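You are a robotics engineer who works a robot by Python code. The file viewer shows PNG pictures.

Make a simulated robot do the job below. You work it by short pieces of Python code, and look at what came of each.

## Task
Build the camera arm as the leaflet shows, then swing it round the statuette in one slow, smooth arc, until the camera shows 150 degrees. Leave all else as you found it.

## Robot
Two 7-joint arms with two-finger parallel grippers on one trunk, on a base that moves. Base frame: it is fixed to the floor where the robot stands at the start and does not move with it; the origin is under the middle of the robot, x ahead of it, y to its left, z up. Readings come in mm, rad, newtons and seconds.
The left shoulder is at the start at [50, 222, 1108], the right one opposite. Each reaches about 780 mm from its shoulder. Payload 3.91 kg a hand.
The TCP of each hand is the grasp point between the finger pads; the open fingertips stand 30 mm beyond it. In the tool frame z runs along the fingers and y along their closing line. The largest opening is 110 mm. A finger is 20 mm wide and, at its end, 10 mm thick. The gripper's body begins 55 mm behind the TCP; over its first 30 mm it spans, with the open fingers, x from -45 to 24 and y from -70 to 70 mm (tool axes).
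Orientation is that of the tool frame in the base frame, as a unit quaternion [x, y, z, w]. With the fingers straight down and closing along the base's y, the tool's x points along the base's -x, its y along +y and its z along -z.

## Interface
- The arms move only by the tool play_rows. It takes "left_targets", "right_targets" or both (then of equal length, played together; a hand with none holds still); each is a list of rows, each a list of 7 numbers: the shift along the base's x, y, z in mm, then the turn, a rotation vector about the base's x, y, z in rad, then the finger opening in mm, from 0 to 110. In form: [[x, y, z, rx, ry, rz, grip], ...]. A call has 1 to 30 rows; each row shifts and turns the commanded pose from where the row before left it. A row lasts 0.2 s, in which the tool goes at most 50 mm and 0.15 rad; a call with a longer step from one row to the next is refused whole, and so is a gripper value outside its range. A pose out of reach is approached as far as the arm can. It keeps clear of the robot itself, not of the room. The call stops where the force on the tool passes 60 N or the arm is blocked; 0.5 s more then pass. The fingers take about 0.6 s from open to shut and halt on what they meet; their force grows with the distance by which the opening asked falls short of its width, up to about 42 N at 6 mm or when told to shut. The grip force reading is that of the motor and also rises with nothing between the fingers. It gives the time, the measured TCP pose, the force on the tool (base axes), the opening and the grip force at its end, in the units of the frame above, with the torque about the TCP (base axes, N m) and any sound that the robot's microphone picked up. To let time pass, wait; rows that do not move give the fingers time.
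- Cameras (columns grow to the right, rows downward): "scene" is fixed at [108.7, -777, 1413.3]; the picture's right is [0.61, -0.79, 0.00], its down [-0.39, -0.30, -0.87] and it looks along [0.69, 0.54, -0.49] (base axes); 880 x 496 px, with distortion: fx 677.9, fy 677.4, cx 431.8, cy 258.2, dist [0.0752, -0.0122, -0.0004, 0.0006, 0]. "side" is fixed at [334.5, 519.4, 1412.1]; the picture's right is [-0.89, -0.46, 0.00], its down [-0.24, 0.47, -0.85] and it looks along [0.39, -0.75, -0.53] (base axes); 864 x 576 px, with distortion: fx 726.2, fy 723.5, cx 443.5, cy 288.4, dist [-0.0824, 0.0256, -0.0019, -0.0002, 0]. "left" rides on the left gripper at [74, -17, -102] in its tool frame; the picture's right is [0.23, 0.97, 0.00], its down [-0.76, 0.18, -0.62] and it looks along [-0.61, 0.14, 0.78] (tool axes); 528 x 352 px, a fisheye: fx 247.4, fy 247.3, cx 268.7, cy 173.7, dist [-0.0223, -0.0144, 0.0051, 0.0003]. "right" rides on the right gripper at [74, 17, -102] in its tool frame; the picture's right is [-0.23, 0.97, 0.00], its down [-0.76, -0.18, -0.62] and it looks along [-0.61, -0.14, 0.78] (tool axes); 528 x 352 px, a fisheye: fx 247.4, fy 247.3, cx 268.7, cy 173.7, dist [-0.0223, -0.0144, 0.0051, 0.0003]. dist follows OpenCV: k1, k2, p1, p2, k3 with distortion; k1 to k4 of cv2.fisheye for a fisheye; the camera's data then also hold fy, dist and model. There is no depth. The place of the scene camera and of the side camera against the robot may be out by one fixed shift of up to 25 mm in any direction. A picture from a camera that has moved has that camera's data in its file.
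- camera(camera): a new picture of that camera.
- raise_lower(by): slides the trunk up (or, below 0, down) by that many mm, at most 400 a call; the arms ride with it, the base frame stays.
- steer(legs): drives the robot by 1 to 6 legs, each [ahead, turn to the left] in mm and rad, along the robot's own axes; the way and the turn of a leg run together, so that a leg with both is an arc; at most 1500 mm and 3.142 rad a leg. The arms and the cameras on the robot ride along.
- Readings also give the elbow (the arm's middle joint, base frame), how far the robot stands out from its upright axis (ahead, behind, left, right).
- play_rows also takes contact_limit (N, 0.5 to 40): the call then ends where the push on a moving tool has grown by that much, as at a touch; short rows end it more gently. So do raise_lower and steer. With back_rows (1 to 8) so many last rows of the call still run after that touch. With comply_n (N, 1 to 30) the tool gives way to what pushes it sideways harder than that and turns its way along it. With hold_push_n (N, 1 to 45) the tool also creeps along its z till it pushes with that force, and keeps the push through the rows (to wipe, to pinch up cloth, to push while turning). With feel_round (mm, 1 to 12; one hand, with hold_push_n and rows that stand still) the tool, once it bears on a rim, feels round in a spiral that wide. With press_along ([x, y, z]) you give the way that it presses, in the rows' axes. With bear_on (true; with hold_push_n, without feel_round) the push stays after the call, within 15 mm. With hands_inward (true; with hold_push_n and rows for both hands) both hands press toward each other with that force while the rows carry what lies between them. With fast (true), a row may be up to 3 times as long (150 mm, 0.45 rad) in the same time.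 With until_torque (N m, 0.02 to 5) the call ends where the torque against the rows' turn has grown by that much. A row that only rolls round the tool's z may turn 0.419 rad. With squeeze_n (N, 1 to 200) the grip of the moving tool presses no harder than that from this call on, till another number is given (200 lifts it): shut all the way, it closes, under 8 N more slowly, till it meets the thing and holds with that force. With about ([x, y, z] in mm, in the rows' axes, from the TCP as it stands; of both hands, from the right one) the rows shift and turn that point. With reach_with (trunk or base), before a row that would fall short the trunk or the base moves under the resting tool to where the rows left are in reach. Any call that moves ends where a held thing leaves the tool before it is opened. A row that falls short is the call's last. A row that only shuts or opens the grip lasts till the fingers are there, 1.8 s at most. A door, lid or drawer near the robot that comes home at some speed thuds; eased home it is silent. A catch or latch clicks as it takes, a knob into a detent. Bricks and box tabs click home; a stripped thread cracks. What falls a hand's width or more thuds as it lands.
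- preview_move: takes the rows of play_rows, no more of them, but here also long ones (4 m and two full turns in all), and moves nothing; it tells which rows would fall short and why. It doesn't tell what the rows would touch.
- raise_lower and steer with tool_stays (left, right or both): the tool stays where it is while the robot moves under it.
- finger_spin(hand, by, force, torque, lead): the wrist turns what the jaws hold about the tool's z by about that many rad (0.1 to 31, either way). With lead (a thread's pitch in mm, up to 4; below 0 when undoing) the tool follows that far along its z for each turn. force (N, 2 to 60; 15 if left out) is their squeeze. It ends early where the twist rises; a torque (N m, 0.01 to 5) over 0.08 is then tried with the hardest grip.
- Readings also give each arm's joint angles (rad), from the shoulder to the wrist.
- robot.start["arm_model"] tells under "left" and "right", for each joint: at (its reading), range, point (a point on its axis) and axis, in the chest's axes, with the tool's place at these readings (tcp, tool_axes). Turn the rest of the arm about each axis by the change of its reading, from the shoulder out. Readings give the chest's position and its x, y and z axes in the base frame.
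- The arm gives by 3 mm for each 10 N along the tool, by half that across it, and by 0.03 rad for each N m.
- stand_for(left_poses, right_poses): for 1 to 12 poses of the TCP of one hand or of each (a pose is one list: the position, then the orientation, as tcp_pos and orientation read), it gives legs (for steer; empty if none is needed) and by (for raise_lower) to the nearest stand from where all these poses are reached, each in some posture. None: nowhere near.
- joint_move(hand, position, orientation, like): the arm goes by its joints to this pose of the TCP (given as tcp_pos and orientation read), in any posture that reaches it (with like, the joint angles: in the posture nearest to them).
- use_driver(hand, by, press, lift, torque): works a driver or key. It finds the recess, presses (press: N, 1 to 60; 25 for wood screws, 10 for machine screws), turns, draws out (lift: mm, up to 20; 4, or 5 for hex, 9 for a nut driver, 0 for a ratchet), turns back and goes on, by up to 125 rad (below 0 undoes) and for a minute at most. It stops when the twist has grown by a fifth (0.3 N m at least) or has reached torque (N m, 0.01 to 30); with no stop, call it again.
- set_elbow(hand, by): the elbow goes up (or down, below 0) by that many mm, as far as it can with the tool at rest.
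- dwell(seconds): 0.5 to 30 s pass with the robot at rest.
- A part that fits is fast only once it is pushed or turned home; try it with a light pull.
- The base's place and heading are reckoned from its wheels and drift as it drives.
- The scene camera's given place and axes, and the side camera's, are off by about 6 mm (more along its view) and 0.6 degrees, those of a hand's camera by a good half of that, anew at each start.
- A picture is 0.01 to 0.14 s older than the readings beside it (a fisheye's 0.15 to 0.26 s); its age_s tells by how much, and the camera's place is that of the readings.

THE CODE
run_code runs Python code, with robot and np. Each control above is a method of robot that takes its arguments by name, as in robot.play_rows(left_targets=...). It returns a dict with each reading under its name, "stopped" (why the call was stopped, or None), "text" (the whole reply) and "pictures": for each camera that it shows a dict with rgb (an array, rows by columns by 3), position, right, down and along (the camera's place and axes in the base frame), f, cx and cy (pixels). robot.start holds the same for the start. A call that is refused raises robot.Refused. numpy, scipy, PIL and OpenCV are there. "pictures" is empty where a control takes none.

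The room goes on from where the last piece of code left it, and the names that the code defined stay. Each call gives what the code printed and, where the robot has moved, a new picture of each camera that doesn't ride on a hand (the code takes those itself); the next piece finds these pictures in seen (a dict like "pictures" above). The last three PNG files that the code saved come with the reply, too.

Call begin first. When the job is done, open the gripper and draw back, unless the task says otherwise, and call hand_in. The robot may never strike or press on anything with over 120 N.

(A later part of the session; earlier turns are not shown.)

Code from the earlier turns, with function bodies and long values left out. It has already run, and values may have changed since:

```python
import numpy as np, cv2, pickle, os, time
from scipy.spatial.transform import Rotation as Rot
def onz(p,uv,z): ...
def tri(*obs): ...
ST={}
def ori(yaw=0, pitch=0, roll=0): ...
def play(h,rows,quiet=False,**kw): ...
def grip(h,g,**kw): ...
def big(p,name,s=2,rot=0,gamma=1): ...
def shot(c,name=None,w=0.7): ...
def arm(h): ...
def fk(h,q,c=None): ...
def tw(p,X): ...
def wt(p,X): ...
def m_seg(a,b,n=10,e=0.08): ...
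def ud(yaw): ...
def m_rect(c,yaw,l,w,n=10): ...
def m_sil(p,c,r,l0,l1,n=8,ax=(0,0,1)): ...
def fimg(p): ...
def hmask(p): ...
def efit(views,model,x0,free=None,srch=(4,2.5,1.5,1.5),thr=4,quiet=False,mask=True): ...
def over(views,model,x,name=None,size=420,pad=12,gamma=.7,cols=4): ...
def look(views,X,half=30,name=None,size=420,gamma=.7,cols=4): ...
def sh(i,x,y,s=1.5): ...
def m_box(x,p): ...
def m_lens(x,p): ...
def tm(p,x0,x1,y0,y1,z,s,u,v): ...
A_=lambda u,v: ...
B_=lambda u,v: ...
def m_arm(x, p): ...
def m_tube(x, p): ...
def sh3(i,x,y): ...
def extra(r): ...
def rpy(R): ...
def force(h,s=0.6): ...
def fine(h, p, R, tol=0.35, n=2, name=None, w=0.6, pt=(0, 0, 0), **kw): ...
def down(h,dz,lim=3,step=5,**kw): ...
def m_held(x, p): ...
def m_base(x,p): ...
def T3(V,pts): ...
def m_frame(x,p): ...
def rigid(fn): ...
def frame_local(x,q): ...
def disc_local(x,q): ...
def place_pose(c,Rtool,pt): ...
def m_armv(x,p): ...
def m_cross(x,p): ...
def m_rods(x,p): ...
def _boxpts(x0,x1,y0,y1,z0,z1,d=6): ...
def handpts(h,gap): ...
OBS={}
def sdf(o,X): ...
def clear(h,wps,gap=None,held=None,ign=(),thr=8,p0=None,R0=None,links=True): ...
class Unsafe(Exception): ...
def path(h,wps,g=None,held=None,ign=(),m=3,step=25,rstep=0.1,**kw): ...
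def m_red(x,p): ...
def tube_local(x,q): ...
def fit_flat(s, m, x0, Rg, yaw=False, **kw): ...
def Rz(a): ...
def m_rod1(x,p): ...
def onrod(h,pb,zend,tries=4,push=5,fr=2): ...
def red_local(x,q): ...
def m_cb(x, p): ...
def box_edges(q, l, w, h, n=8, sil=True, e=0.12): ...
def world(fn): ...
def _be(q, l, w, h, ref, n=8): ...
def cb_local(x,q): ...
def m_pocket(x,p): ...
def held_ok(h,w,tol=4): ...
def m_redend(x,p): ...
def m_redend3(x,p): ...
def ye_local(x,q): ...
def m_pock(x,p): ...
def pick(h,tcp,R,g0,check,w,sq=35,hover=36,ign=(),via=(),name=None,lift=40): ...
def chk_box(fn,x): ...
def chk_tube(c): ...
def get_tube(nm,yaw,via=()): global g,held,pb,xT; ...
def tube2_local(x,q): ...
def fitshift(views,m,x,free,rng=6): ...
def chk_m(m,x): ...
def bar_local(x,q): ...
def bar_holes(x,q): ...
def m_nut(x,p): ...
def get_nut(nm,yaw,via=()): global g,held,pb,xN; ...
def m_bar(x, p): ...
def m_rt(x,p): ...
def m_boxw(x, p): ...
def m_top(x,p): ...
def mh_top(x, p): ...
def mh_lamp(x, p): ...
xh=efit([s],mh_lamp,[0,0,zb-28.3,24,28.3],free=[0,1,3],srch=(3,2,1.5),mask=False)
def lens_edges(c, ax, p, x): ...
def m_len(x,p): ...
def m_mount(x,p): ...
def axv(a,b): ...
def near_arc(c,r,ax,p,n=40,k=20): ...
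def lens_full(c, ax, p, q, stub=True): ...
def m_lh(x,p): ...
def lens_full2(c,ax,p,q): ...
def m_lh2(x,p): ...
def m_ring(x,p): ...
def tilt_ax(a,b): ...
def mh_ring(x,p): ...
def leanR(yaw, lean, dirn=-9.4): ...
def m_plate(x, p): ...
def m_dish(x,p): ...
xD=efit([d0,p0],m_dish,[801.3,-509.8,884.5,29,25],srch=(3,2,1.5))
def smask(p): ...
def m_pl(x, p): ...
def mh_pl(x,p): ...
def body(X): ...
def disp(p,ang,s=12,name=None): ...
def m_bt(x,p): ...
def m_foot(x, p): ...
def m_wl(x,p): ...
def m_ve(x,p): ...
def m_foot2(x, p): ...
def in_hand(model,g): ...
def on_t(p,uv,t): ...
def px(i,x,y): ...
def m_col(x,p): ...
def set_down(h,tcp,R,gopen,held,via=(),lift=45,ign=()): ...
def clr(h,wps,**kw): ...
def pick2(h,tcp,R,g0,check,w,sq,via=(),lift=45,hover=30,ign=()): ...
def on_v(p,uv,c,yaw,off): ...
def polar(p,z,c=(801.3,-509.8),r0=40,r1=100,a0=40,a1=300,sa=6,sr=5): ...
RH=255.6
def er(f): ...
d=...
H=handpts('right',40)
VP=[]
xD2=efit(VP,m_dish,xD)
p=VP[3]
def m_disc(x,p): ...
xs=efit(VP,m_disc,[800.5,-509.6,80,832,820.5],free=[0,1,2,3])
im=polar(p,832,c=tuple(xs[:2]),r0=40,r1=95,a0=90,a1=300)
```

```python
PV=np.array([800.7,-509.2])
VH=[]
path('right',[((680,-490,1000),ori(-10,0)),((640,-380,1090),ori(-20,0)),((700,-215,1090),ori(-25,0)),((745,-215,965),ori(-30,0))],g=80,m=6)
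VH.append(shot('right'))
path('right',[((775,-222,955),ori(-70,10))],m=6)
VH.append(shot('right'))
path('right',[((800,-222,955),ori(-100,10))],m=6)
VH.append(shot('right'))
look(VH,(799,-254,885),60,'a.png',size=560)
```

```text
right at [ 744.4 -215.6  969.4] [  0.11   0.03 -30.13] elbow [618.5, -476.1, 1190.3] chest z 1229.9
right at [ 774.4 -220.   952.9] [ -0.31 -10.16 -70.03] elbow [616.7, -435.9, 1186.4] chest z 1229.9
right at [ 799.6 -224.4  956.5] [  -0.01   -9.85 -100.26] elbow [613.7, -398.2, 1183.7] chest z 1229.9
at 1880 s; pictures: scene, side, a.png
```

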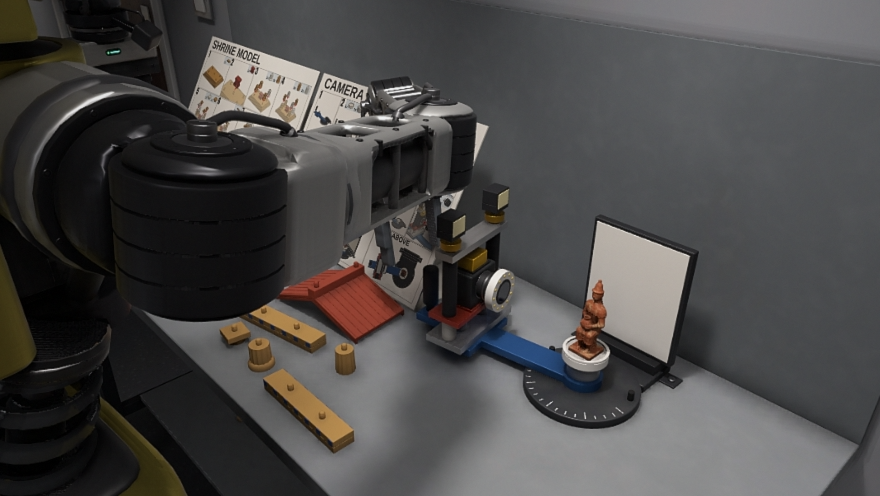

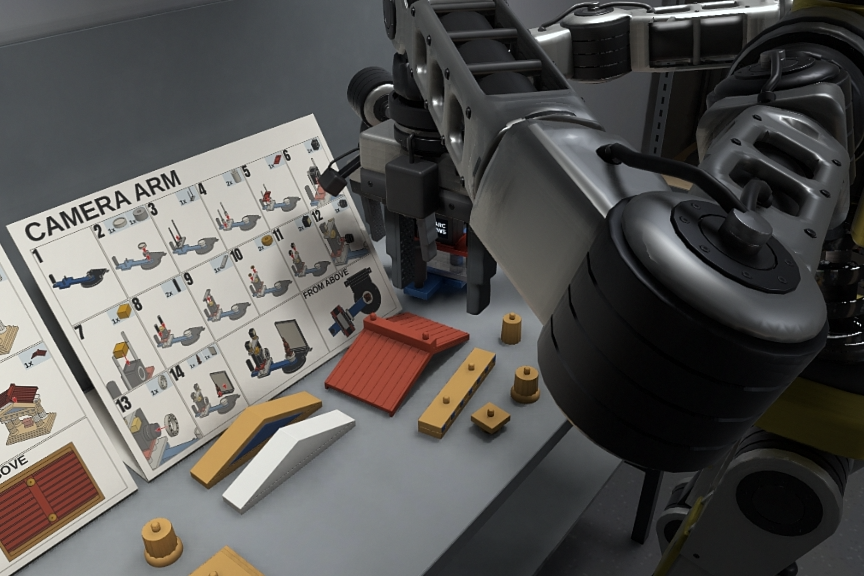

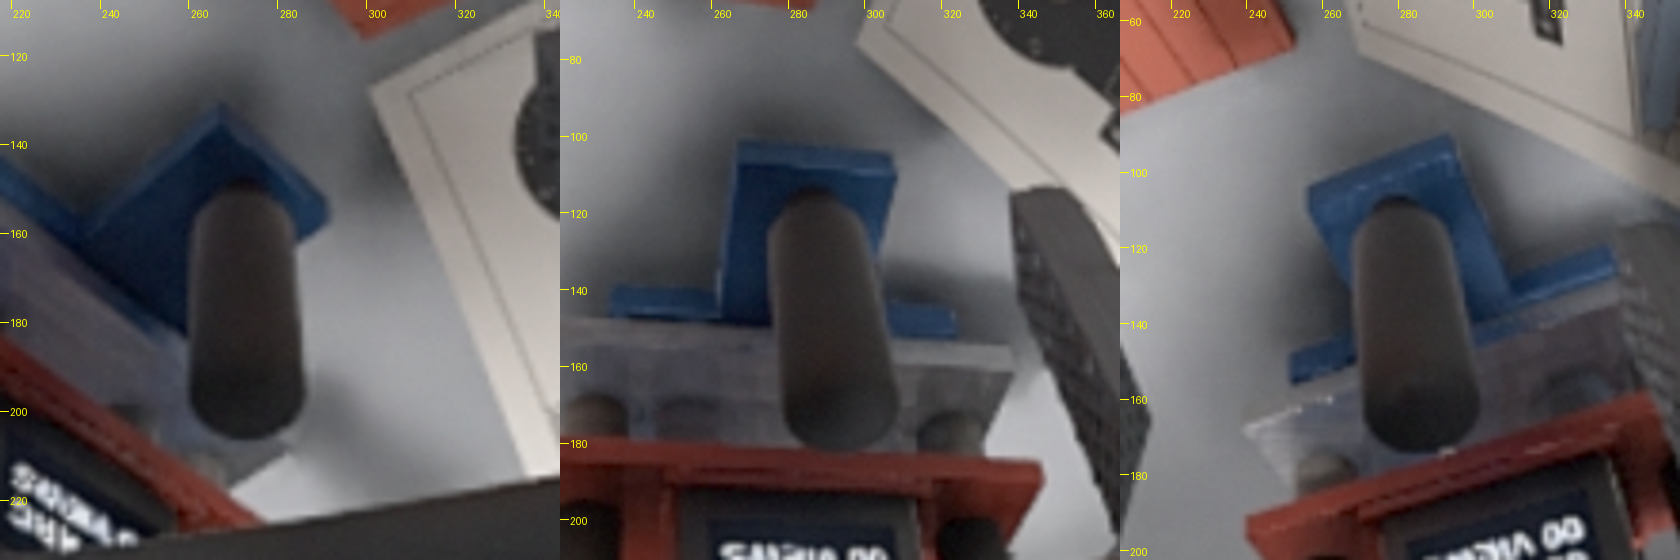

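```python
def m_hand(x,p):
    c=np.array(p['position']); out=[]
    d=np.array([x[0],x[1]])-c[:2]; L=np.linalg.norm(d); u=d/L; v=np.array([-u[1],u[0]])
    s=x[2]/L; 
    for sg in (1,-1):
        q=np.array(x[:2])+x[2]*(sg*v*np.sqrt(1-s*s)-u*s)
        for z in np.arange(868,x[3]-x[2]-1,3.)[:11]: out.append([q[0],q[1],z,0,0,1])
    # top sphere silhouette (far half)
    C=np.array([x[0],x[1],x[3]-x[2]]); w=C-c; D=np.linalg.norm(w); w/=D
    a=np.r_[v,0]; b=np.cross(a,w); 
    if b[2]<0: b=-b
    s=x[2]/D
    for t in np.radians(np.arange(10,171,16)):
        e=a*np.cos(t)+b*np.sin(t); X=C+x[2]*(e*np.sqrt(1-s*s)-w*s); T=-a*np.sin(t)+b*np.cos(t)
        out.append(np.r_[X,T])
    return np.array(out)
print(tri((VH[0],(273.5,193.5)),(VH[1],(293.5,167)),(VH[2],(286.5,159.5))))
```

```text
(array([ 798.01, -263.13,  910.42]), [0.1, 0.6, 0.7])
at 1880 s; pictures: none, as the robot has not moved
```

```python
xh=efit(VH,m_hand,[798,-263,9,920]); print(xh)
over(VH,m_hand,xh,'a.png',size=560)
d=xh[:2]-PV; print('r',np.linalg.norm(d),'phi',np.degrees(np.arctan2(d[1],d[0])))
print('leaflet corner',tri((VH[0],(300.5,127.5)),(VH[1],(297.5,75.5)),(VH[2],(269,68))))
print('arm end far corner top',tri((VH[0],(291.5,155.5)),(VH[1],(307.7,110)),(VH[2],(295.5,96.5))))
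print('arm end near corner top',tri((VH[0],(267,136)),(VH[1],(266,107)),(VH[2],(256,109.5))))
print('roof corner',tri((VH[0],(299.5,116)),(VH[2],(253,66.5))))
big(VH[2],'b.png',2)
```

```text
code221:6: RuntimeWarning: invalid value encountered in sqrt
  q=np.array(x[:2])+x[2]*(sg*v*np.sqrt(1-s*s)-u*s)
code221:14: RuntimeWarning: invalid value encountered in sqrt
  e=a*np.cos(t)+b*np.sin(t); X=C+x[2]*(e*np.sqrt(1-s*s)-w*s); T=-a*np.sin(t)+b*np.cos(t)
Traceback (most recent call last):
  File "code222", line 1, in <module>
    xh=efit(VH,m_hand,[798,-263,9,920]); print(xh)
ValueError: operands could not be broadcast together with shapes (11,2) (33,2)
at 1880 s; pictures: none, as the robot has not moved
```

```python
def m_hand(x,p):
    c=np.array(p['position'],float); out=[]; x=np.array(x,float)
    d=x[:2]-c[:2]; L=np.linalg.norm(d); u=d/L; v=np.array([-u[1],u[0]])
    s=np.clip(x[2]/L,-.9,.9)
    for sg in (1,-1):
        q=x[:2]+x[2]*(sg*v*np.sqrt(1-s*s)-u*s)
        for z in np.linspace(868,906,14): out.append([q[0],q[1],z,0,0,1])
    C=np.array([x[0],x[1],x[3]-x[2]]); w=C-c; D=np.linalg.norm(w); w/=D
    a=np.r_[v,0]; b=np.cross(a,w)
    if b[2]<0: b=-b
    s=np.clip(x[2]/D,-.9,.9)
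    for t in np.radians(np.arange(10,171,16)):
        e=a*np.cos(t)+b*np.sin(t); X=C+x[2]*(e*np.sqrt(1-s*s)-w*s); T=-a*np.sin(t)+b*np.cos(t)
        out.append(np.r_[X,T])
    return np.array(out)
xh=efit(VH,m_hand,np.array([798,-263,10,920.]),srch=(2.5,2,1.5,1.5)); print(xh)
over(VH,m_hand,xh,'a.png',size=560)
d=xh[:2]-PV; print('r',np.linalg.norm(d),'phi',np.degrees(np.arctan2(d[1],d[0])))
print('leaflet corner',tri((VH[0],(300.5,127.5)),(VH[1],(297.5,75.5)),(VH[2],(269,68))))
print('arm end far corner top',tri((VH[0],(291.5,155.5)),(VH[1],(307.7,110)),(VH[2],(295.5,96.5))))
print('arm end near corner top',tri((VH[0],(267,136)),(VH[1],(266,107)),(VH[2],(256,109.5))))
print('roof corner',tri((VH[0],(299.5,116)),(VH[2],(253,66.5))))
big(VH[2],'b.png',2)
```

```text
fit [ 797.72 -263.76   12.1   921.79] n 116 / 117 mad 0.49
[ 797.72 -263.76   12.1   921.79]
r 245.4556621890981 phi 90.69455431342865
leaflet corner (array([ 803.62, -225.18,  826.35]), [0.2, 0.4, 0.2])
arm end far corner top (array([ 816.71, -252.23,  843.84]), [1.6, 0.5, 2.0])
arm end near corner top (array([ 777.79, -252.45,  845.45]), [0.8, 0.9, 0.4])
roof corner (array([ 790.95, -216.84,  828.48]), [0.1, 0.1])
at 1880 s; pictures: a.png, b.png
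```

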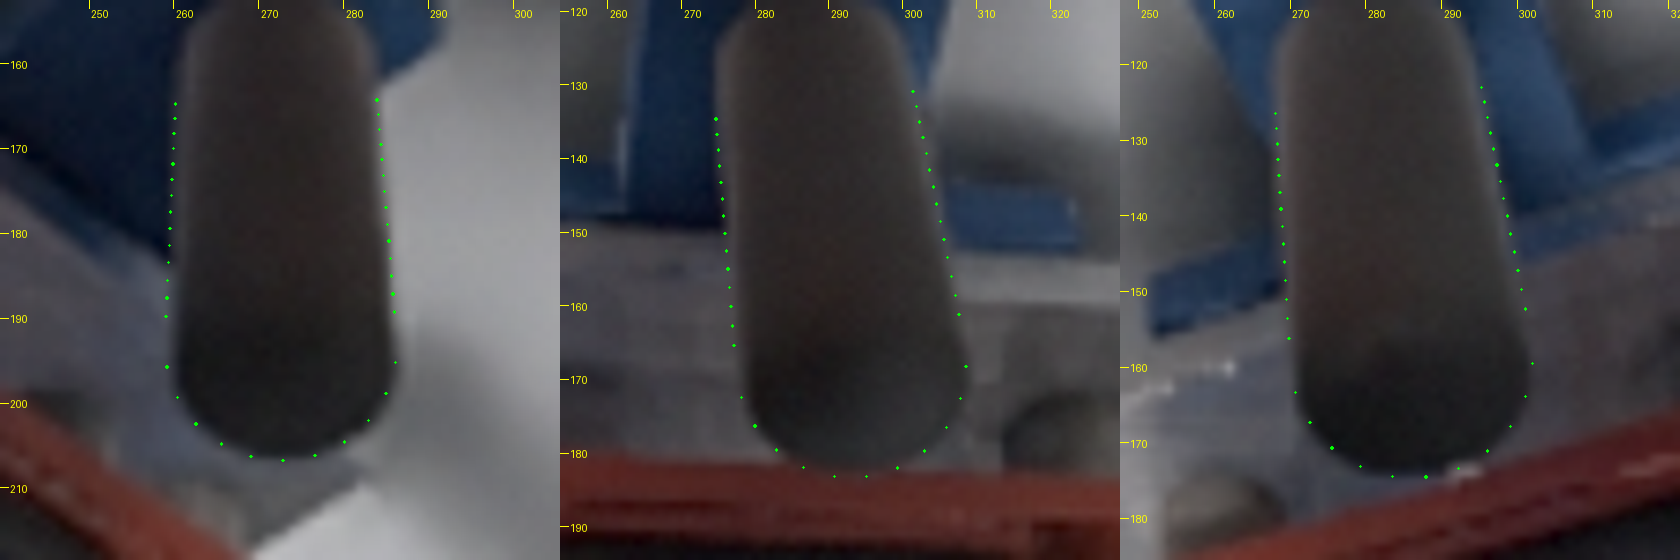

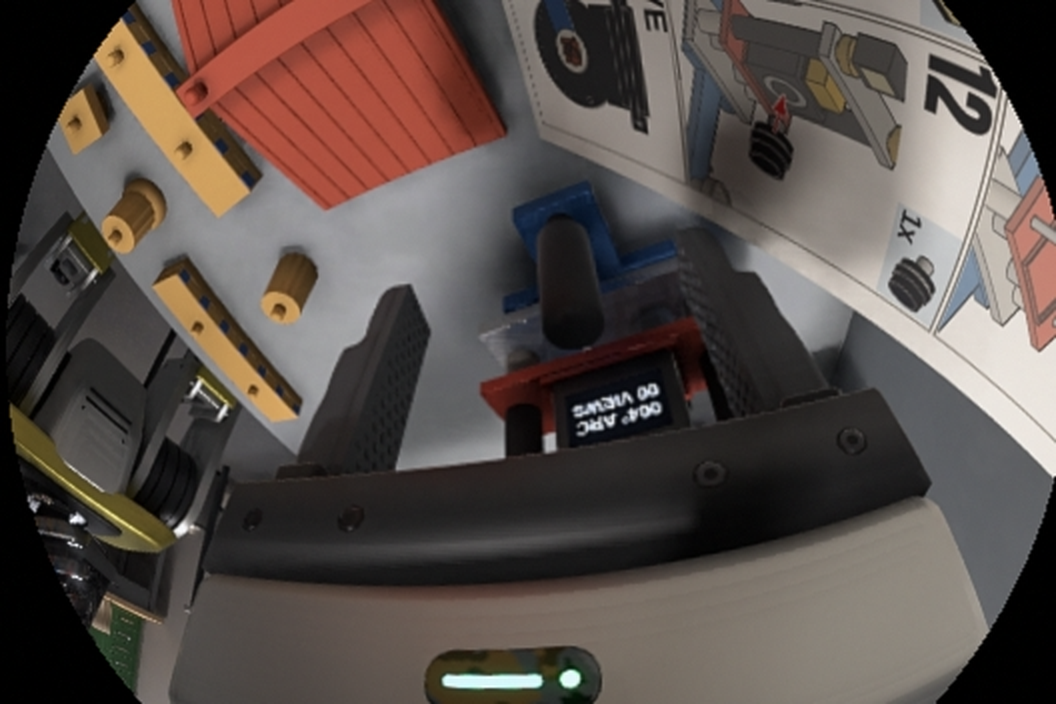

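```python
OBS['handle']=('cyl',797.7,-263.8,12,922)
print(np.round(H['wrist'],1)); print(np.round(H['cam'],1))
def swing_pose(f,lean=5,z=922,dr=0,off=12.9,rh=None,pv=None):
    rh=RH if rh is None else rh; pv=PV if pv is None else pv
    R0=ori(f+off-360,0)
    # lean outward about the closing axis (tool y), pivoting about the contact point (z=901)
    y=R0.apply([0,1,0]); Rl=Rot.from_rotvec(y*np.radians(lean))
    if np.dot(Rl.apply([0,0,1]),er(f))*np.sign(lean or 1)<0: Rl=Rl.inv()
    R=Rl*R0
    c=np.r_[pv,901]+rh*er(f)
    p=c-R.apply([0,0,z-901])-dr*R0.apply([1,0,0])
    return p,R
RH=245.5
def hclear(p,R,gap=24,keys=None,ign=('handle',)):
    Hh=handpts('right',gap); out={}
    for k,v in Hh.items():
        X=R.apply(v[:,:3])+p
        for n,o in OBS.items():
            if n in ign: continue
            d=(sdf(o,X)-v[:,3]).min()
            if d<25: out[(k,n)]=round(float(d),1)
    return out
for lean in (0,4,8):
    for off in (12.9,9):
        p,R=swing_pose(90.7,lean,922,0,off); print(lean,off,np.round(p,1),np.round(rpy(R),1),hclear(p,R))
```

```text
[[   0    0 -110   35]
 [   0    0 -130   35]
 [   0    0 -150   35]
 [   0    0 -190   58]]
[[  81.    18.5 -113.    20. ]
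 [  60.    13.  -119.     7. ]
 [  48.    11.  -123.     7. ]
 [  38.     9.  -126.     7. ]]
0 12.9 [ 797.7 -263.7  922. ] [  0.    0.  103.6] {('finger', 'leaflet'): 24.8, ('body', 'tubeN'): 21.3, ('body', 'bar'): 15.5, ('body', 'nutN'): 17.2, ('body', 'lampN'): 18.4, ('cam', 'bar'): 24.0, ('cam', 'lampF'): 17.4, ('cam', 'lampN'): 16.7}
0 9 [ 797.7 -263.7  922. ] [ 0.   0.  99.7] {('finger', 'leaflet'): 24.2, ('body', 'bar'): 19.5, ('body', 'nutN'): 21.5, ('body', 'lampN'): 22.3, ('cam', 'rodN'): 24.3, ('cam', 'bar'): 24.0, ('cam', 'nutN'): 23.1, ('cam', 'lampF'): 23.1, ('cam', 'lampN'): 11.0}
4 12.9 [ 797.4 -262.3  921.9] [  0.    4.  103.6] {('finger', 'leaflet'): 24.5, ('body', 'bar'): 20.7, ('body', 'nutN'): 22.6, ('body', 'lampN'): 23.6, ('cam', 'lampF'): 19.7, ('cam', 'lampN'): 14.4}
4 9 [ 797.5 -262.3  921.9] [ 0.   4.  99.7] {('finger', 'leaflet'): 23.9, ('body', 'bar'): 24.7, ('cam', 'rodN'): 23.1, ('cam', 'nutN'): 24.4, ('cam', 'lampF'): 24.7, ('cam', 'lampN'): 9.4}
8 12.9 [ 797.  -260.9  921.8] [  0.    8.  103.6] {('finger', 'leaflet'): 24.2, ('cam', 'lampF'): 22.1, ('cam', 'lampN'): 12.3}
8 9 [ 797.2 -260.8  921.8] [ 0.   8.  99.7] {('finger', 'leaflet'): 23.7, ('cam', 'rodN'): 24.1, ('cam', 'lampN'): 7.9}
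at 1880 s; pictures: none, as the robot has not moved
```

```python
def out_pose(f,lean=20,up=0,beyond=20):
    R=ori(f-180,lean); c=np.r_[PV,903+up]+RH*er(f)
    return c-R.apply([0,0,beyond]),R
p,R=out_pose(90.7); print(p,hclear(p,R,50))
p1,_=out_pose(90.7,up=45)
path('right',[(p1,R)],g=50,m=6)
fine('right',p1,R,n=1)
path('right',[(p+[0,0,12],R)],g=50,m=5)
fine('right',p+[0,0,8],R,n=2)
down('right',8,lim=3,step=4,quiet=True)
s=shot('right'); print(s['T'],p)
print('handle in tool',wt(s,np.array([797.7,-263.8,903])))
over([s],m_hand,xh,'a.png',size=560); big(s,'b.png',2)
```

```text
[ 797.62 -256.88  921.79] {('finger', 'leaflet'): 14.8}
right at [ 797.6 -254.8  965.7] [  0.09 -20.03 -89.61] elbow [614.0, -407.8, 1192.9] chest z 1229.9
fine err [-1.34  0.32  0.37] [-0.09  0.13 -0.13]
right at [ 795.5 -256.3  934.3] [  0.09 -19.95 -89.11] elbow [609.4, -404.4, 1178.0] chest z 1229.9
fine err [ 0.21 -0.22  0.41] [-0.06  0.11  0.33]
[ 797.7  -256.14  921.9 ] [ 797.62 -256.88  921.79]
handle in tool [-0.76 -0.08 20.38]
at 1889 s; pictures: scene, side, a.png, b.png
```

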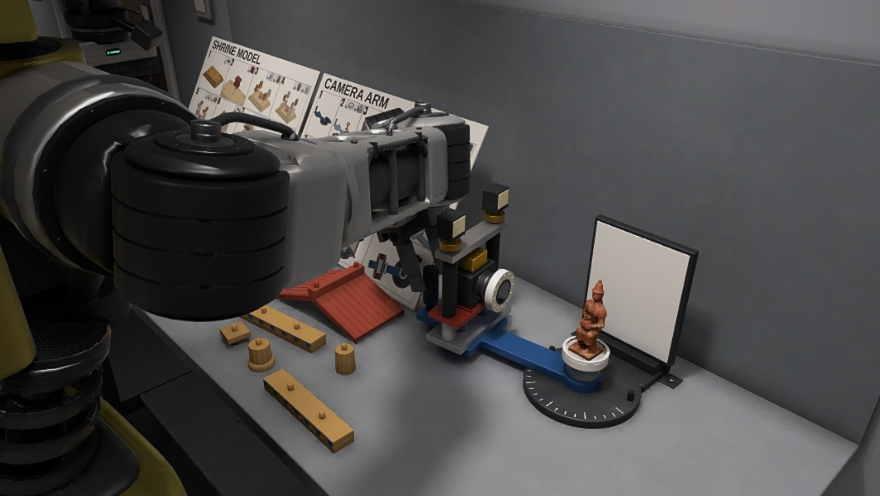

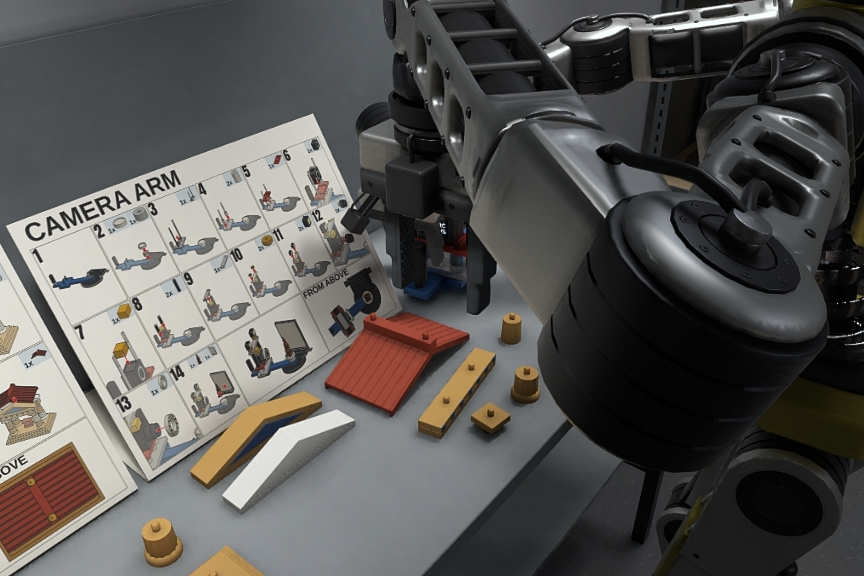

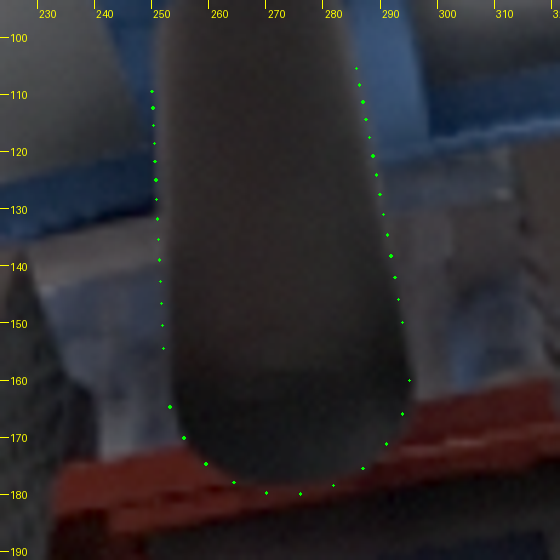

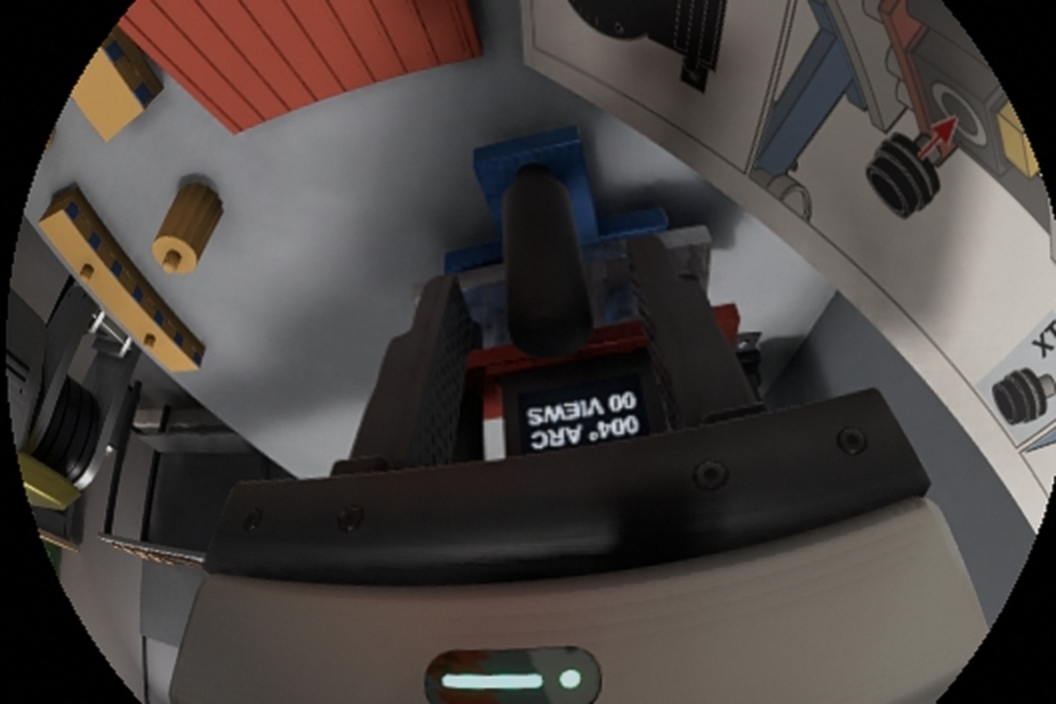

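```python
def arc_rows(p0,angs,g,pv=None):
    pv=PV if pv is None else pv
    rows=[]; v=np.r_[np.array(p0)[:2]-pv,0]
    for a in angs:
        v2=Rot.from_rotvec([0,0,np.radians(a)]).apply(v)
        rows.append([*(v2-v).tolist(),0,0,float(np.radians(a)),g]); v=v2
    return rows
f0=force('right'); print('F0',f0)
grip('right',0,squeeze_n=8)
f1=force('right'); print('F1',f1)
s0=shot('right')
r=play('right',arc_rows(s0['T'],[-0.26]*5,0),contact_limit=6)
f2=force('right'); print('F2',f2)
s1=shot('right'); print(s0['T'],s1['T'])
big(s1,'b.png',2)
```

```text
F0 (array([ 0.4,  0.1, -0.1]), array([0.01, 0.  , 0.01]))
right p [ 797.8 -255.1  921.6] rpy [  0.1  -19.87 -89.61] F [-1.1, 0.2, -0.4] T [0.0, 0.01, 0.02] gap 23.4 gf 8.4 t 1892.1 
F1 (array([0. , 0.2, 0.4]), array([-0.03,  0.  ,  0.01]))
   >> stopped in row 5 (right hand): the force on the tool changed by as much as was asked; the commanded pose now lies on the row's line, as far along as the tool got
right p [ 799.2 -256.9  922.2] rpy [ -0.01 -19.95 -90.41] F [-0.8, -0.6, 0.6] T [-0.03, 0.05, 0.0] gap 23.6 gf 8.6 t 1895.0 STOP stopped in row 5 (right hand): the force on the tool changed by as much as was asked; the commanded pose now lies on the row's line, as far along as the tool got
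F2 (array([ 0.8, -0.2,  0. ]), array([ 0.02,  0.06, -0.01]))
[ 797.91 -256.31  921.92] [ 799.33 -256.26  922.46]
at 1896 s; pictures: scene, side, b.png
```

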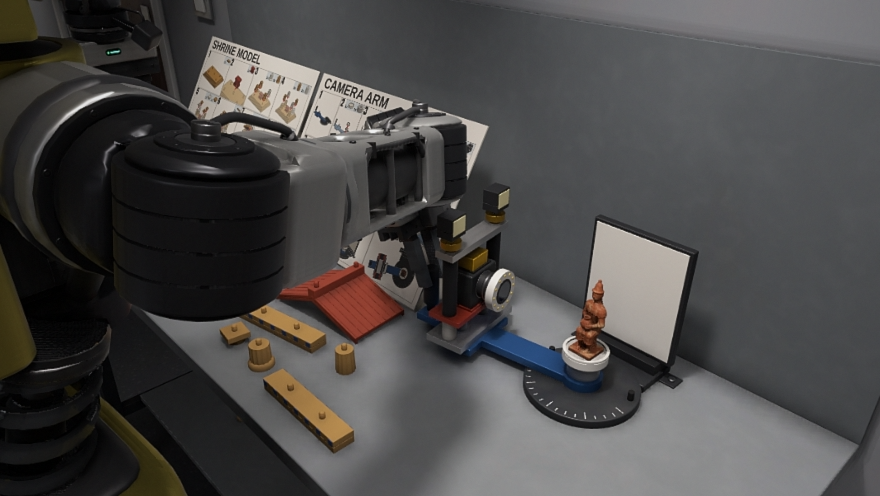

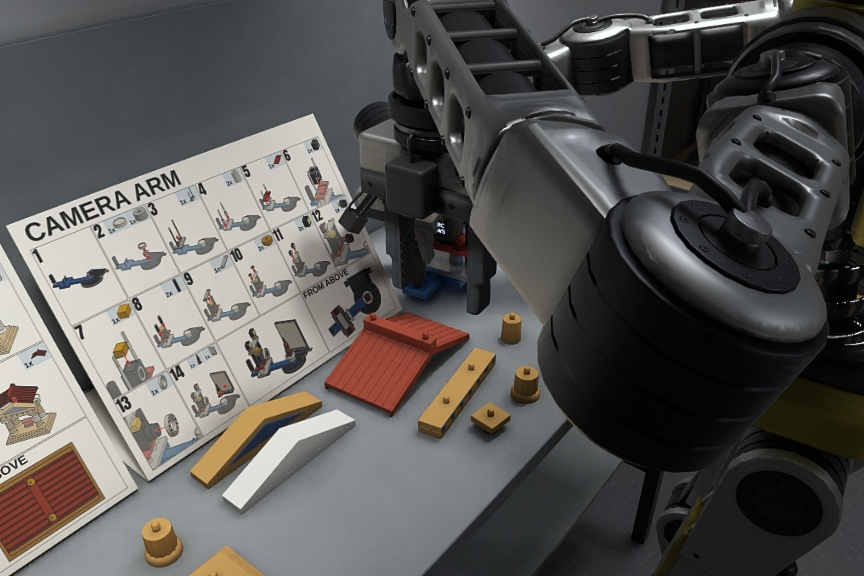

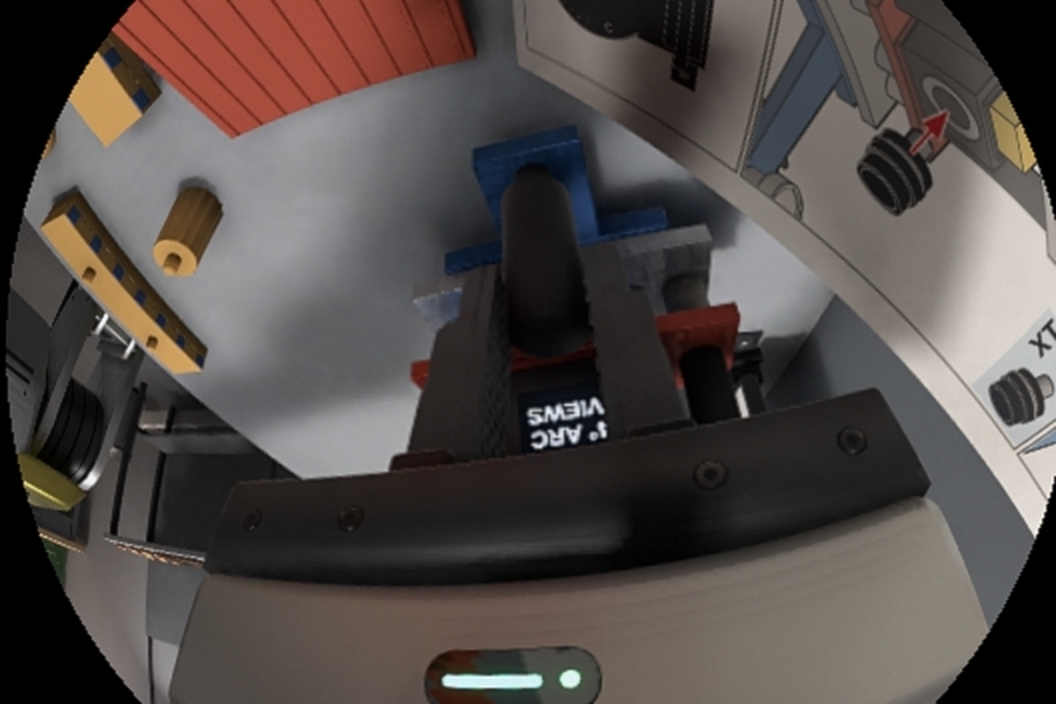

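```python
grip('right',50,squeeze_n=200)
s2=shot('right')
big(s2,'b.png',2)
im=disp(s2,90.4,12); im.save('a.png')
xh2=efit([s2],m_hand,xh,free=[0],srch=(2.5,2,1.5,1.5)); xh1=efit([s],m_hand,xh,free=[0],srch=(2.5,2,1.5,1.5))
for x in (xh1,xh2):
    d=x[:2]-PV; print('r',np.linalg.norm(d),'phi',np.degrees(np.arctan2(d[1],d[0])))
```

```text
right p [ 799.  -256.3  921.2] rpy [ -0.01 -19.95 -90.41] F [0.0, -0.1, -0.4] T [-0.03, 0.01, 0.02] gap 50.5 gf 0.0 t 1896.8 
fit [ 799.32 -263.76   12.1   921.79] n 38 / 39 mad 0.97
fit [ 797.73 -263.76   12.1   921.79] n 39 / 39 mad 1.05
r 245.45554244407703 phi 90.69224477589128
r 245.44153471824688 phi 90.32328781733956
at 1898 s; pictures: scene, side, b.png, a.png
```

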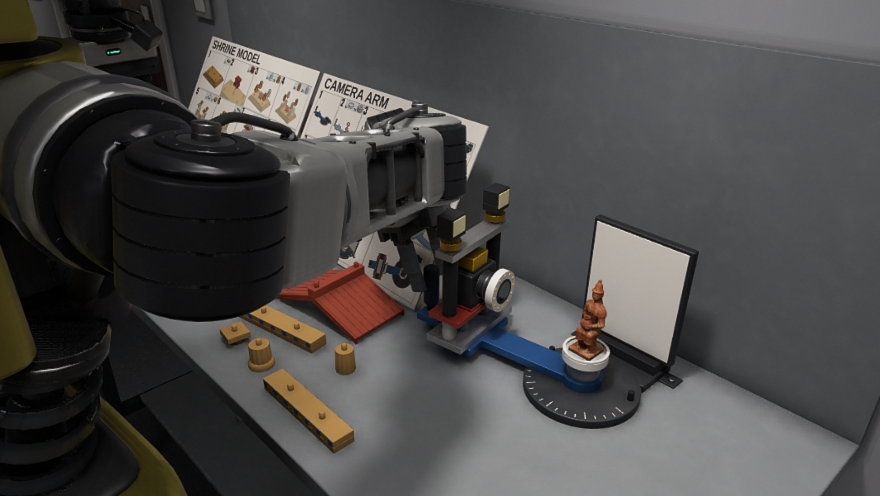

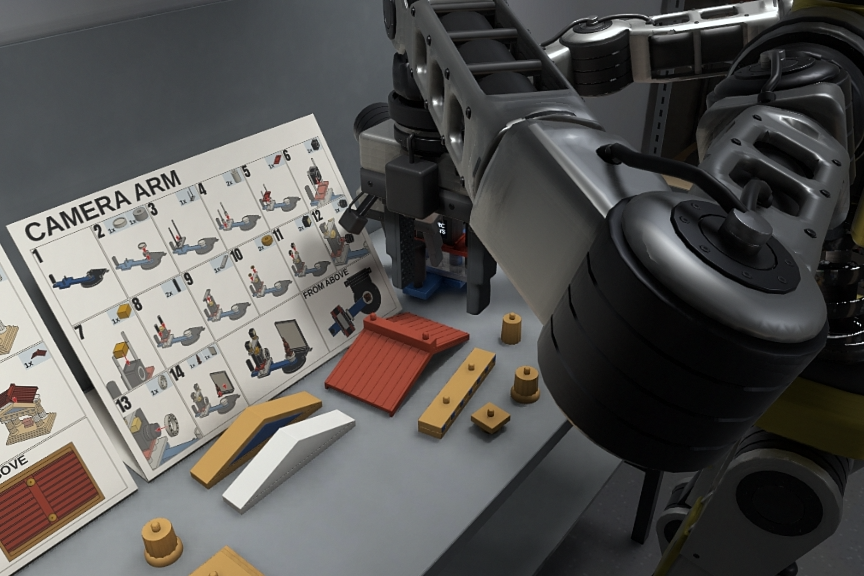

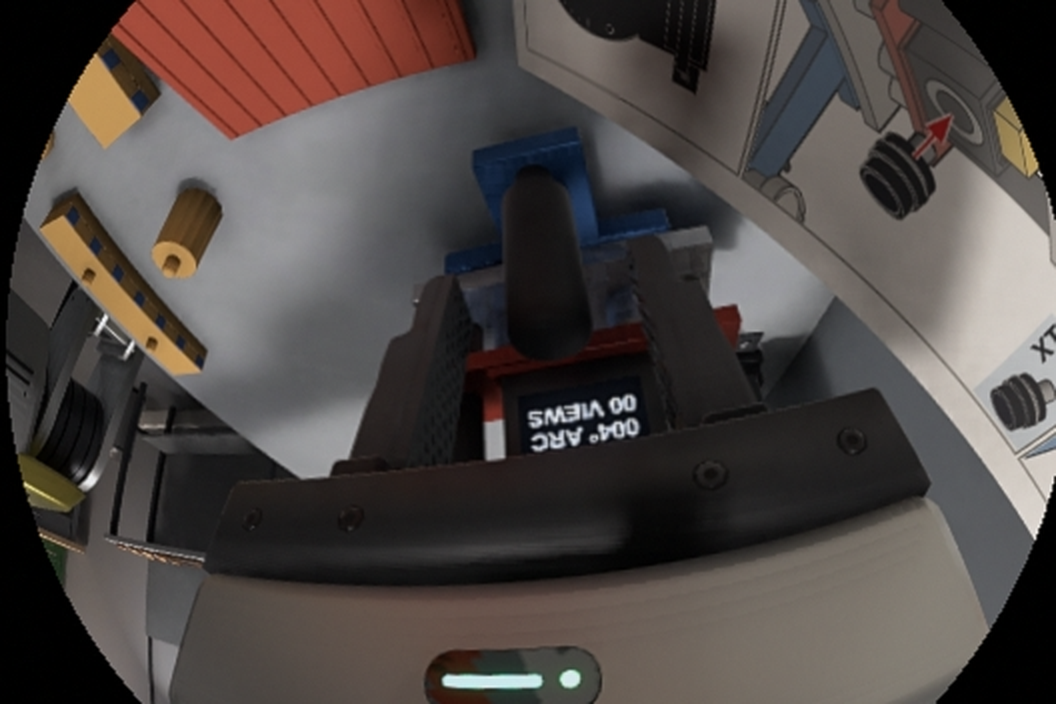

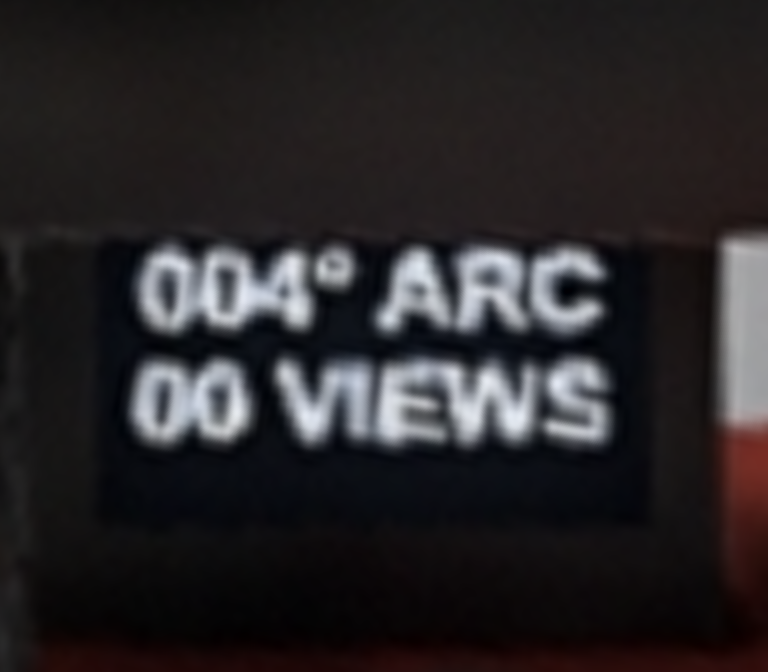

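```python
OBS['handle']=('cyl',799.3,-263.75,12,922)
F0=90.32
p1,R=out_pose(F0,up=50)
path('right',[(p1,R)],g=50,m=4)
pa=np.array([795,-235,1060.])
path('right',[((799,-235,1000),ori(-90,10)),(pa,ori(-90,0)),(pa,ori(-170,0)),(pa,ori(-256.8,0))],g=44,m=6)
arm('right')
big(shot('right'),'a.png',2)
```

```text
right at [ 800.1 -259.3  971.2] [  0.15 -19.87 -89.94] elbow [619.3, -410.6, 1195.1] chest z 1229.9
right at [ 794.3 -232.5 1060.2] [ -0.25  -0.05 103.24] elbow [624.8, -463.0, 1225.0] chest z 1229.8
right q [1.548, -0.017, -1.454, 1.07, -1.649, 1.66, 2.34] elbow [624.8, -463.0, 1225.0] chest [293.9, -239.2, 1229.8] base [294.9, -237.1, -0.085]
at 1907 s; pictures: scene, side, a.png
```

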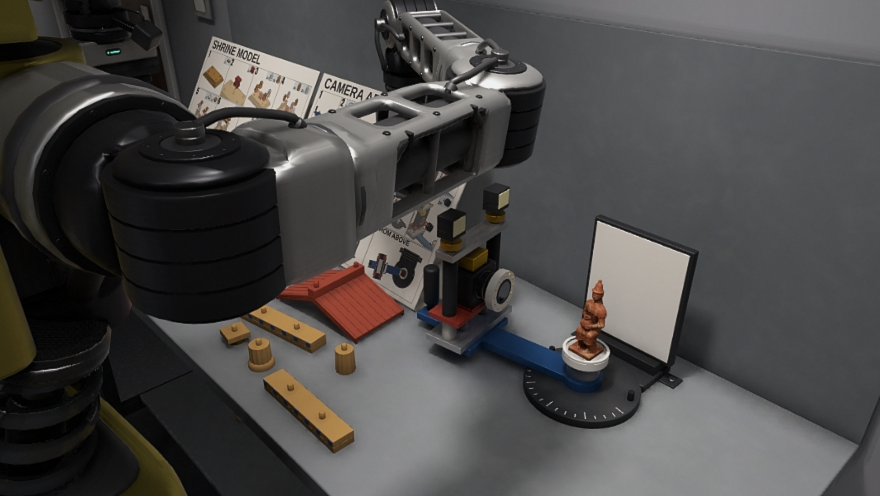

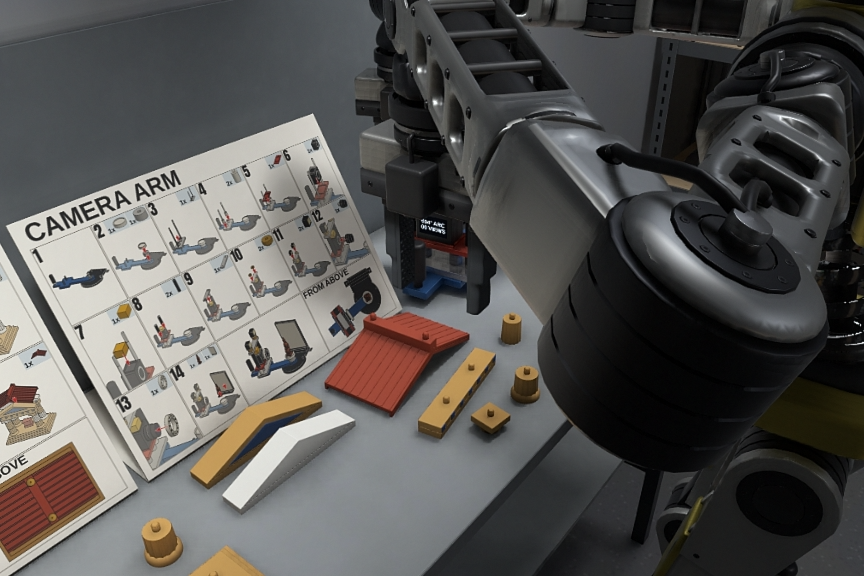

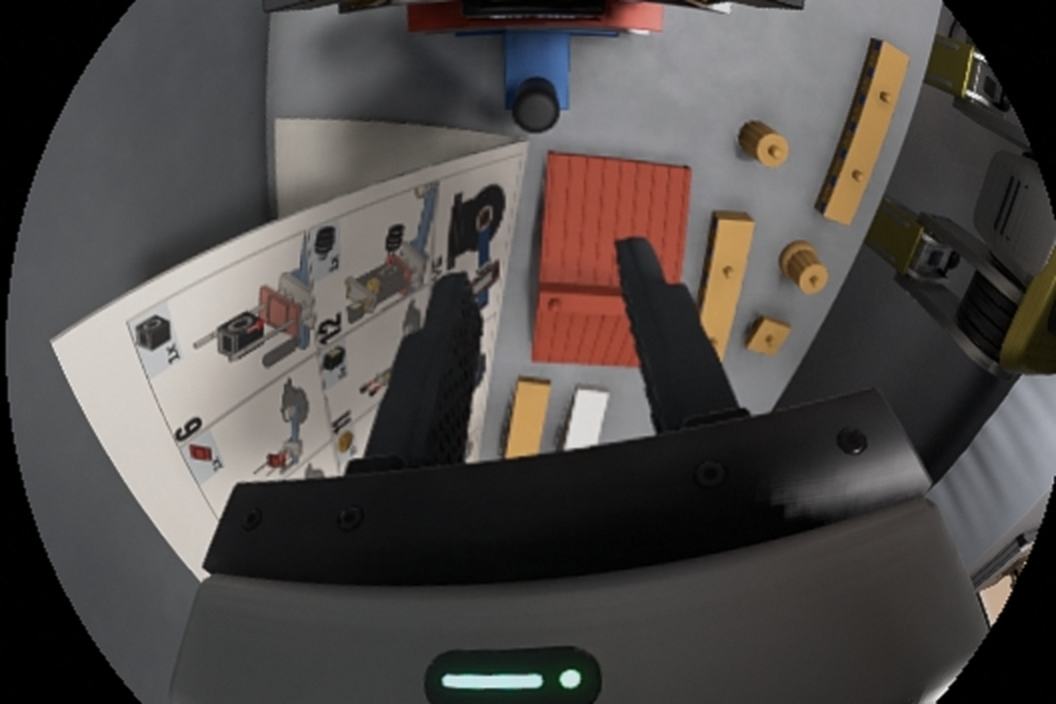

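```python
MK=['arm','frame','bossN','bossF','spN','spF','red','cam_m','batt','tubeN','tubeF','rodN','rodF','bar','nutN','nutF','lampN','lampF','lensm','ringm']
if 'MAST0' not in globals(): MAST0={k:OBS[k] for k in MK}
PVo=np.array([801.3,-509.8])
def mast_obs(f):
    o={}; a=np.radians(f-90.6); M=np.array([[np.cos(a),-np.sin(a)],[np.sin(a),np.cos(a)]])
    for k,v in MAST0.items():
        c=PV+M@(np.array(v[1:3],float)-PVo); v=list(v); v[1],v[2]=float(c[0]),float(c[1])
        if v[0]=='box': v[3]=v[3]+f-90.6
        o[k]=tuple(v)
    c=PV+RH*er(f)[:2]; o['handle']=('cyl',float(c[0]),float(c[1]),12,922)
    return o
OBS.update(mast_obs(F0))
def link_clear(q,obs):
    out=fk('right',q); pts=out[2]
    res={}
    for nm,a,b,r0,r1 in (('upper',pts[1],pts[3],72,72),('fore',pts[3],pts[5],72,50)):
        t=np.linspace(0,1,20)[:,None]; X=a*(1-t)+b*t; rr=(r0*(1-t)+r1*t)[:,0]
        d=[((sdf(o,X)-rr).min(),n) for n,o in obs.items()]
        m=min(d); res[nm]=(round(float(m[0])),m[1])
    return res
print([np.round(x) if isinstance(x,np.ndarray) else x for x in fk('right',ST['right_joint angles'])][2])
wp=[(swing_pose(f,0,922)[0]+[0,0,158],swing_pose(f,0,922)[1]) for f in (95,110,125,137)]+[swing_pose(137,0,922)]
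path('right',wp,g=24,m=7)
DRY=[]
for f in (137,150,165,180,195,210,225,242):
    if f>137:
        fs=np.linspace(DRY[-1][0],f,4)[1:]
        path('right',[swing_pose(x,0,922) for x in fs],m=7)
    q=ST['right_joint angles']; DRY.append((f,q))
    ob=mast_obs(f); ob['statue']=OBS['statue']
    print(f,q,link_clear(q,ob))
```

```text
[[ 330. -401. 1230.]
 [ 325. -465. 1230.]
 [ 414. -471. 1228.]
 [ 623. -464. 1225.]
 [ 690. -398. 1232.]
 [ 795. -234. 1250.]
 [ 795. -234. 1195.]]
right at [ 622.4 -343.9  920.3] [  0.3    0.2  149.98] elbow [562.8, -621.3, 1146.6] chest z 1229.4
137 [1.257, 0.55, -1.653, 2.028, -1.922, 1.477, 1.948] {'upper': (145, 'lampN'), 'fore': (24, 'lampN')}
right at [ 588.5 -384.5  924.7] [ -0.21  -0.15 163.32] elbow [528.7, -664.7, 1157.0] chest z 1229.4
150 [1.264, 0.733, -1.693, 2.211, -1.951, 1.447, 1.726] {'upper': (158, 'lampN'), 'fore': (33, 'lampN')}
right at [ 563.4 -447.5  921.1] [  0.01  -0.46 177.59] elbow [473.1, -715.0, 1170.5] chest z 1229.4
165 [1.271, 0.986, -1.744, 2.328, -1.983, 1.388, 1.354] {'upper': (180, 'lampN'), 'fore': (42, 'lampN')}
right at [ 554.5 -508.6  922.4] [  -0.18    0.48 -167.14] elbow [409.1, -747.6, 1194.6] chest z 1229.4
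180 [1.286, 1.237, -1.77, 2.354, -1.983, 1.307, 0.873] {'upper': (219, 'lampN'), 'fore': (47, 'lampN')}
right at [ 564.8 -572.7  921.2] [   0.25    0.06 -152.23] elbow [366.2, -758.7, 1207.5] chest z 1229.4
195 [1.302, 1.4, -1.759, 2.253, -1.908, 1.257, 0.342] {'upper': (253, 'lampF'), 'fore': (46, 'lampF')}
right at [ 588.1 -631.   922.2] [   0.06   -0.15 -137.08] elbow [349.6, -757.4, 1212.4] chest z 1229.4
210 [1.314, 1.457, -1.724, 2.07, -1.803, 1.23, -0.182] {'upper': (254, 'lampF'), 'fore': (47, 'lampF')}
right at [ 626.6 -683.8  922.3] [  -0.11   -0.2  -122.1 ] elbow [367.9, -758.7, 1211.5] chest z 1229.9
225 [1.323, 1.403, -1.691, 1.813, -1.703, 1.23, -0.66] {'upper': (254, 'lampF'), 'fore': (47, 'lampN')}
right at [ 684.5 -726.   922.8] [   0.05    0.25 -104.95] elbow [413.6, -747.7, 1206.3] chest z 1231.1
242 [1.382, 1.243, -1.717, 1.468, -1.595, 1.237, -1.161] {'upper': (237, 'lampF'), 'fore': (48, 'lampF')}
at 1920 s; pictures: scene, side
```

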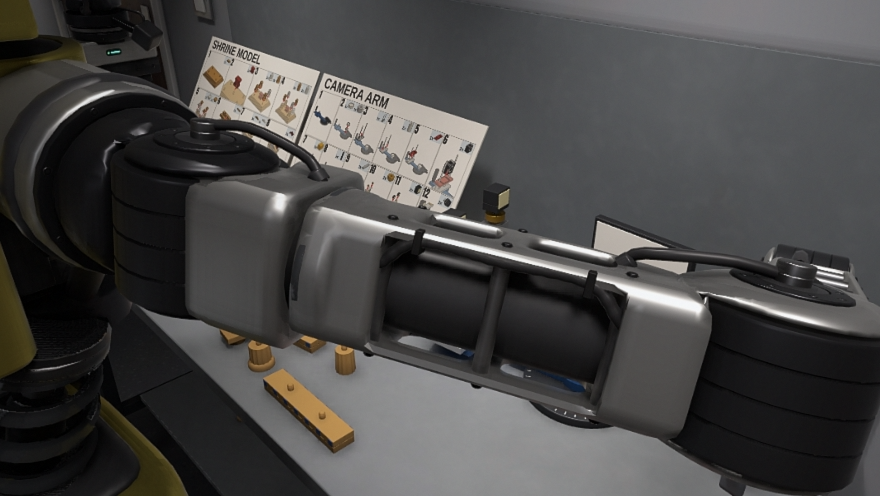

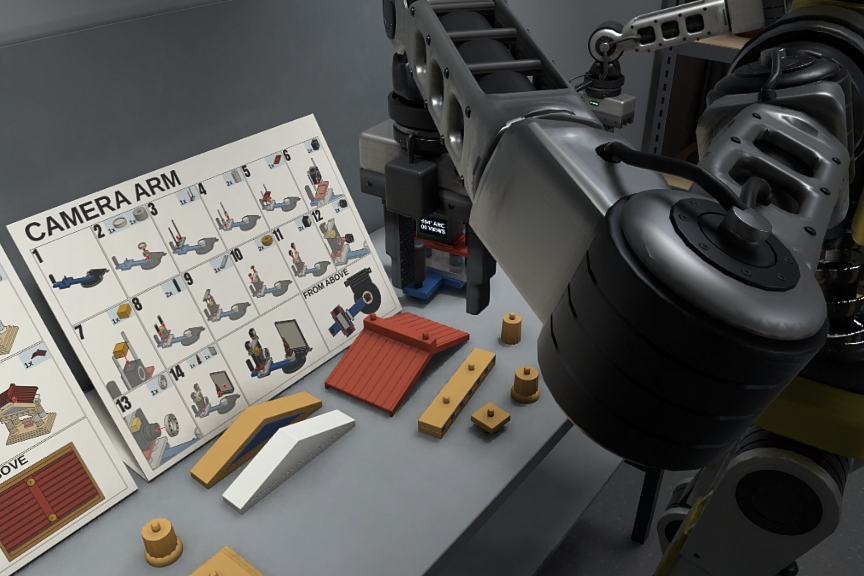

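```python
pe,Re=swing_pose(242,0,922)
fine('right',pe,Re,n=2)
s=shot('right'); t0=ST['clock']
angs=[-0.5]+[-104/20]*20+[-0.5]
rows=arc_rows(s['T'],angs,24)
print(robot.preview_move(right_targets=rows)['text'])
r=play('right',rows,contact_limit=40)
print('time',ST['clock']-t0)
print(r['text'])
s=shot('right'); print(s['T'],swing_pose(137,0,922)[0],rpy(s['R']))
arm('right'); print(link_clear(ST['right_joint angles'],mast_obs(137)))
```

```text
fine err [ 0.87 -0.53 -0.39] [-0.14  0.31  0.03]
every row is in reach
right p [ 622.3 -341.3  922.8] rpy [  0.08   0.14 149.98] F [-0.4, -0.6, 0.3] T [0.0, 0.01, 0.0] gap 23.3 gf 0.1 t 1942.0 
time 18.59999999999991
clock: 1942.0
left_tcp_pos: [575.7, 82.6, 1121.2]
left_orientation: [-0.675, 0.738, 0.001, -0.001]
left_wrist_force: [-0.1, -0.6, 0.0]
left_torque: [-0.02, 0.01, 0.02]
left_finger_gap: 59.6
left_grip_force: 0.1
left_joint angles: [1.278, 1.686, -0.935, 2.389, -1.292, 1.78, -0.834]
left_elbow: [371.9, 278.8, 1246.1]
right_tcp_pos: [622.3, -341.3, 922.8]
right_orientation: [0.966, -0.259, 0.001, 0.001]
right_wrist_force: [-0.4, -0.6, 0.3]
right_torque: [0.0, 0.01, 0.0]
right_finger_gap: 23.3
right_grip_force: 0.1
right_joint angles: [1.243, 0.546, -1.639, 2.03, -1.93, 1.489, 1.95]
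right_elbow: [564.5, -624.6, 1146.0]
right joints allow a turn about the tool's z of: [1.396, -5.061]
trunk travel left (down, up): [-472.0, 11.0]
robot x, y, heading: [294.9, -237.1, -0.085]
stands out: [421.0, 293.0, 585.0, 417.0]
chest position: [292.6, -238.0, 1230.3]
chest axes: [[0.9965, -0.0839, 0.0], [0.0839, 0.9965, 0.0], [0.0, 0.0, 1.0]]
stops so far: 1
[ 622.29 -342.01  922.07] [ 621.15 -341.77  922.  ] [  0.1    0.11 150.01]
right q [1.243, 0.546, -1.639, 2.03, -1.93, 1.487, 1.95] elbow [564.5, -624.6, 1146.0] chest [292.6, -238.0, 1230.3] base [294.9, -237.1, -0.085]
{'upper': (143, 'lampN'), 'fore': (24, 'lampN')}
at 1943 s; pictures: scene, side
```

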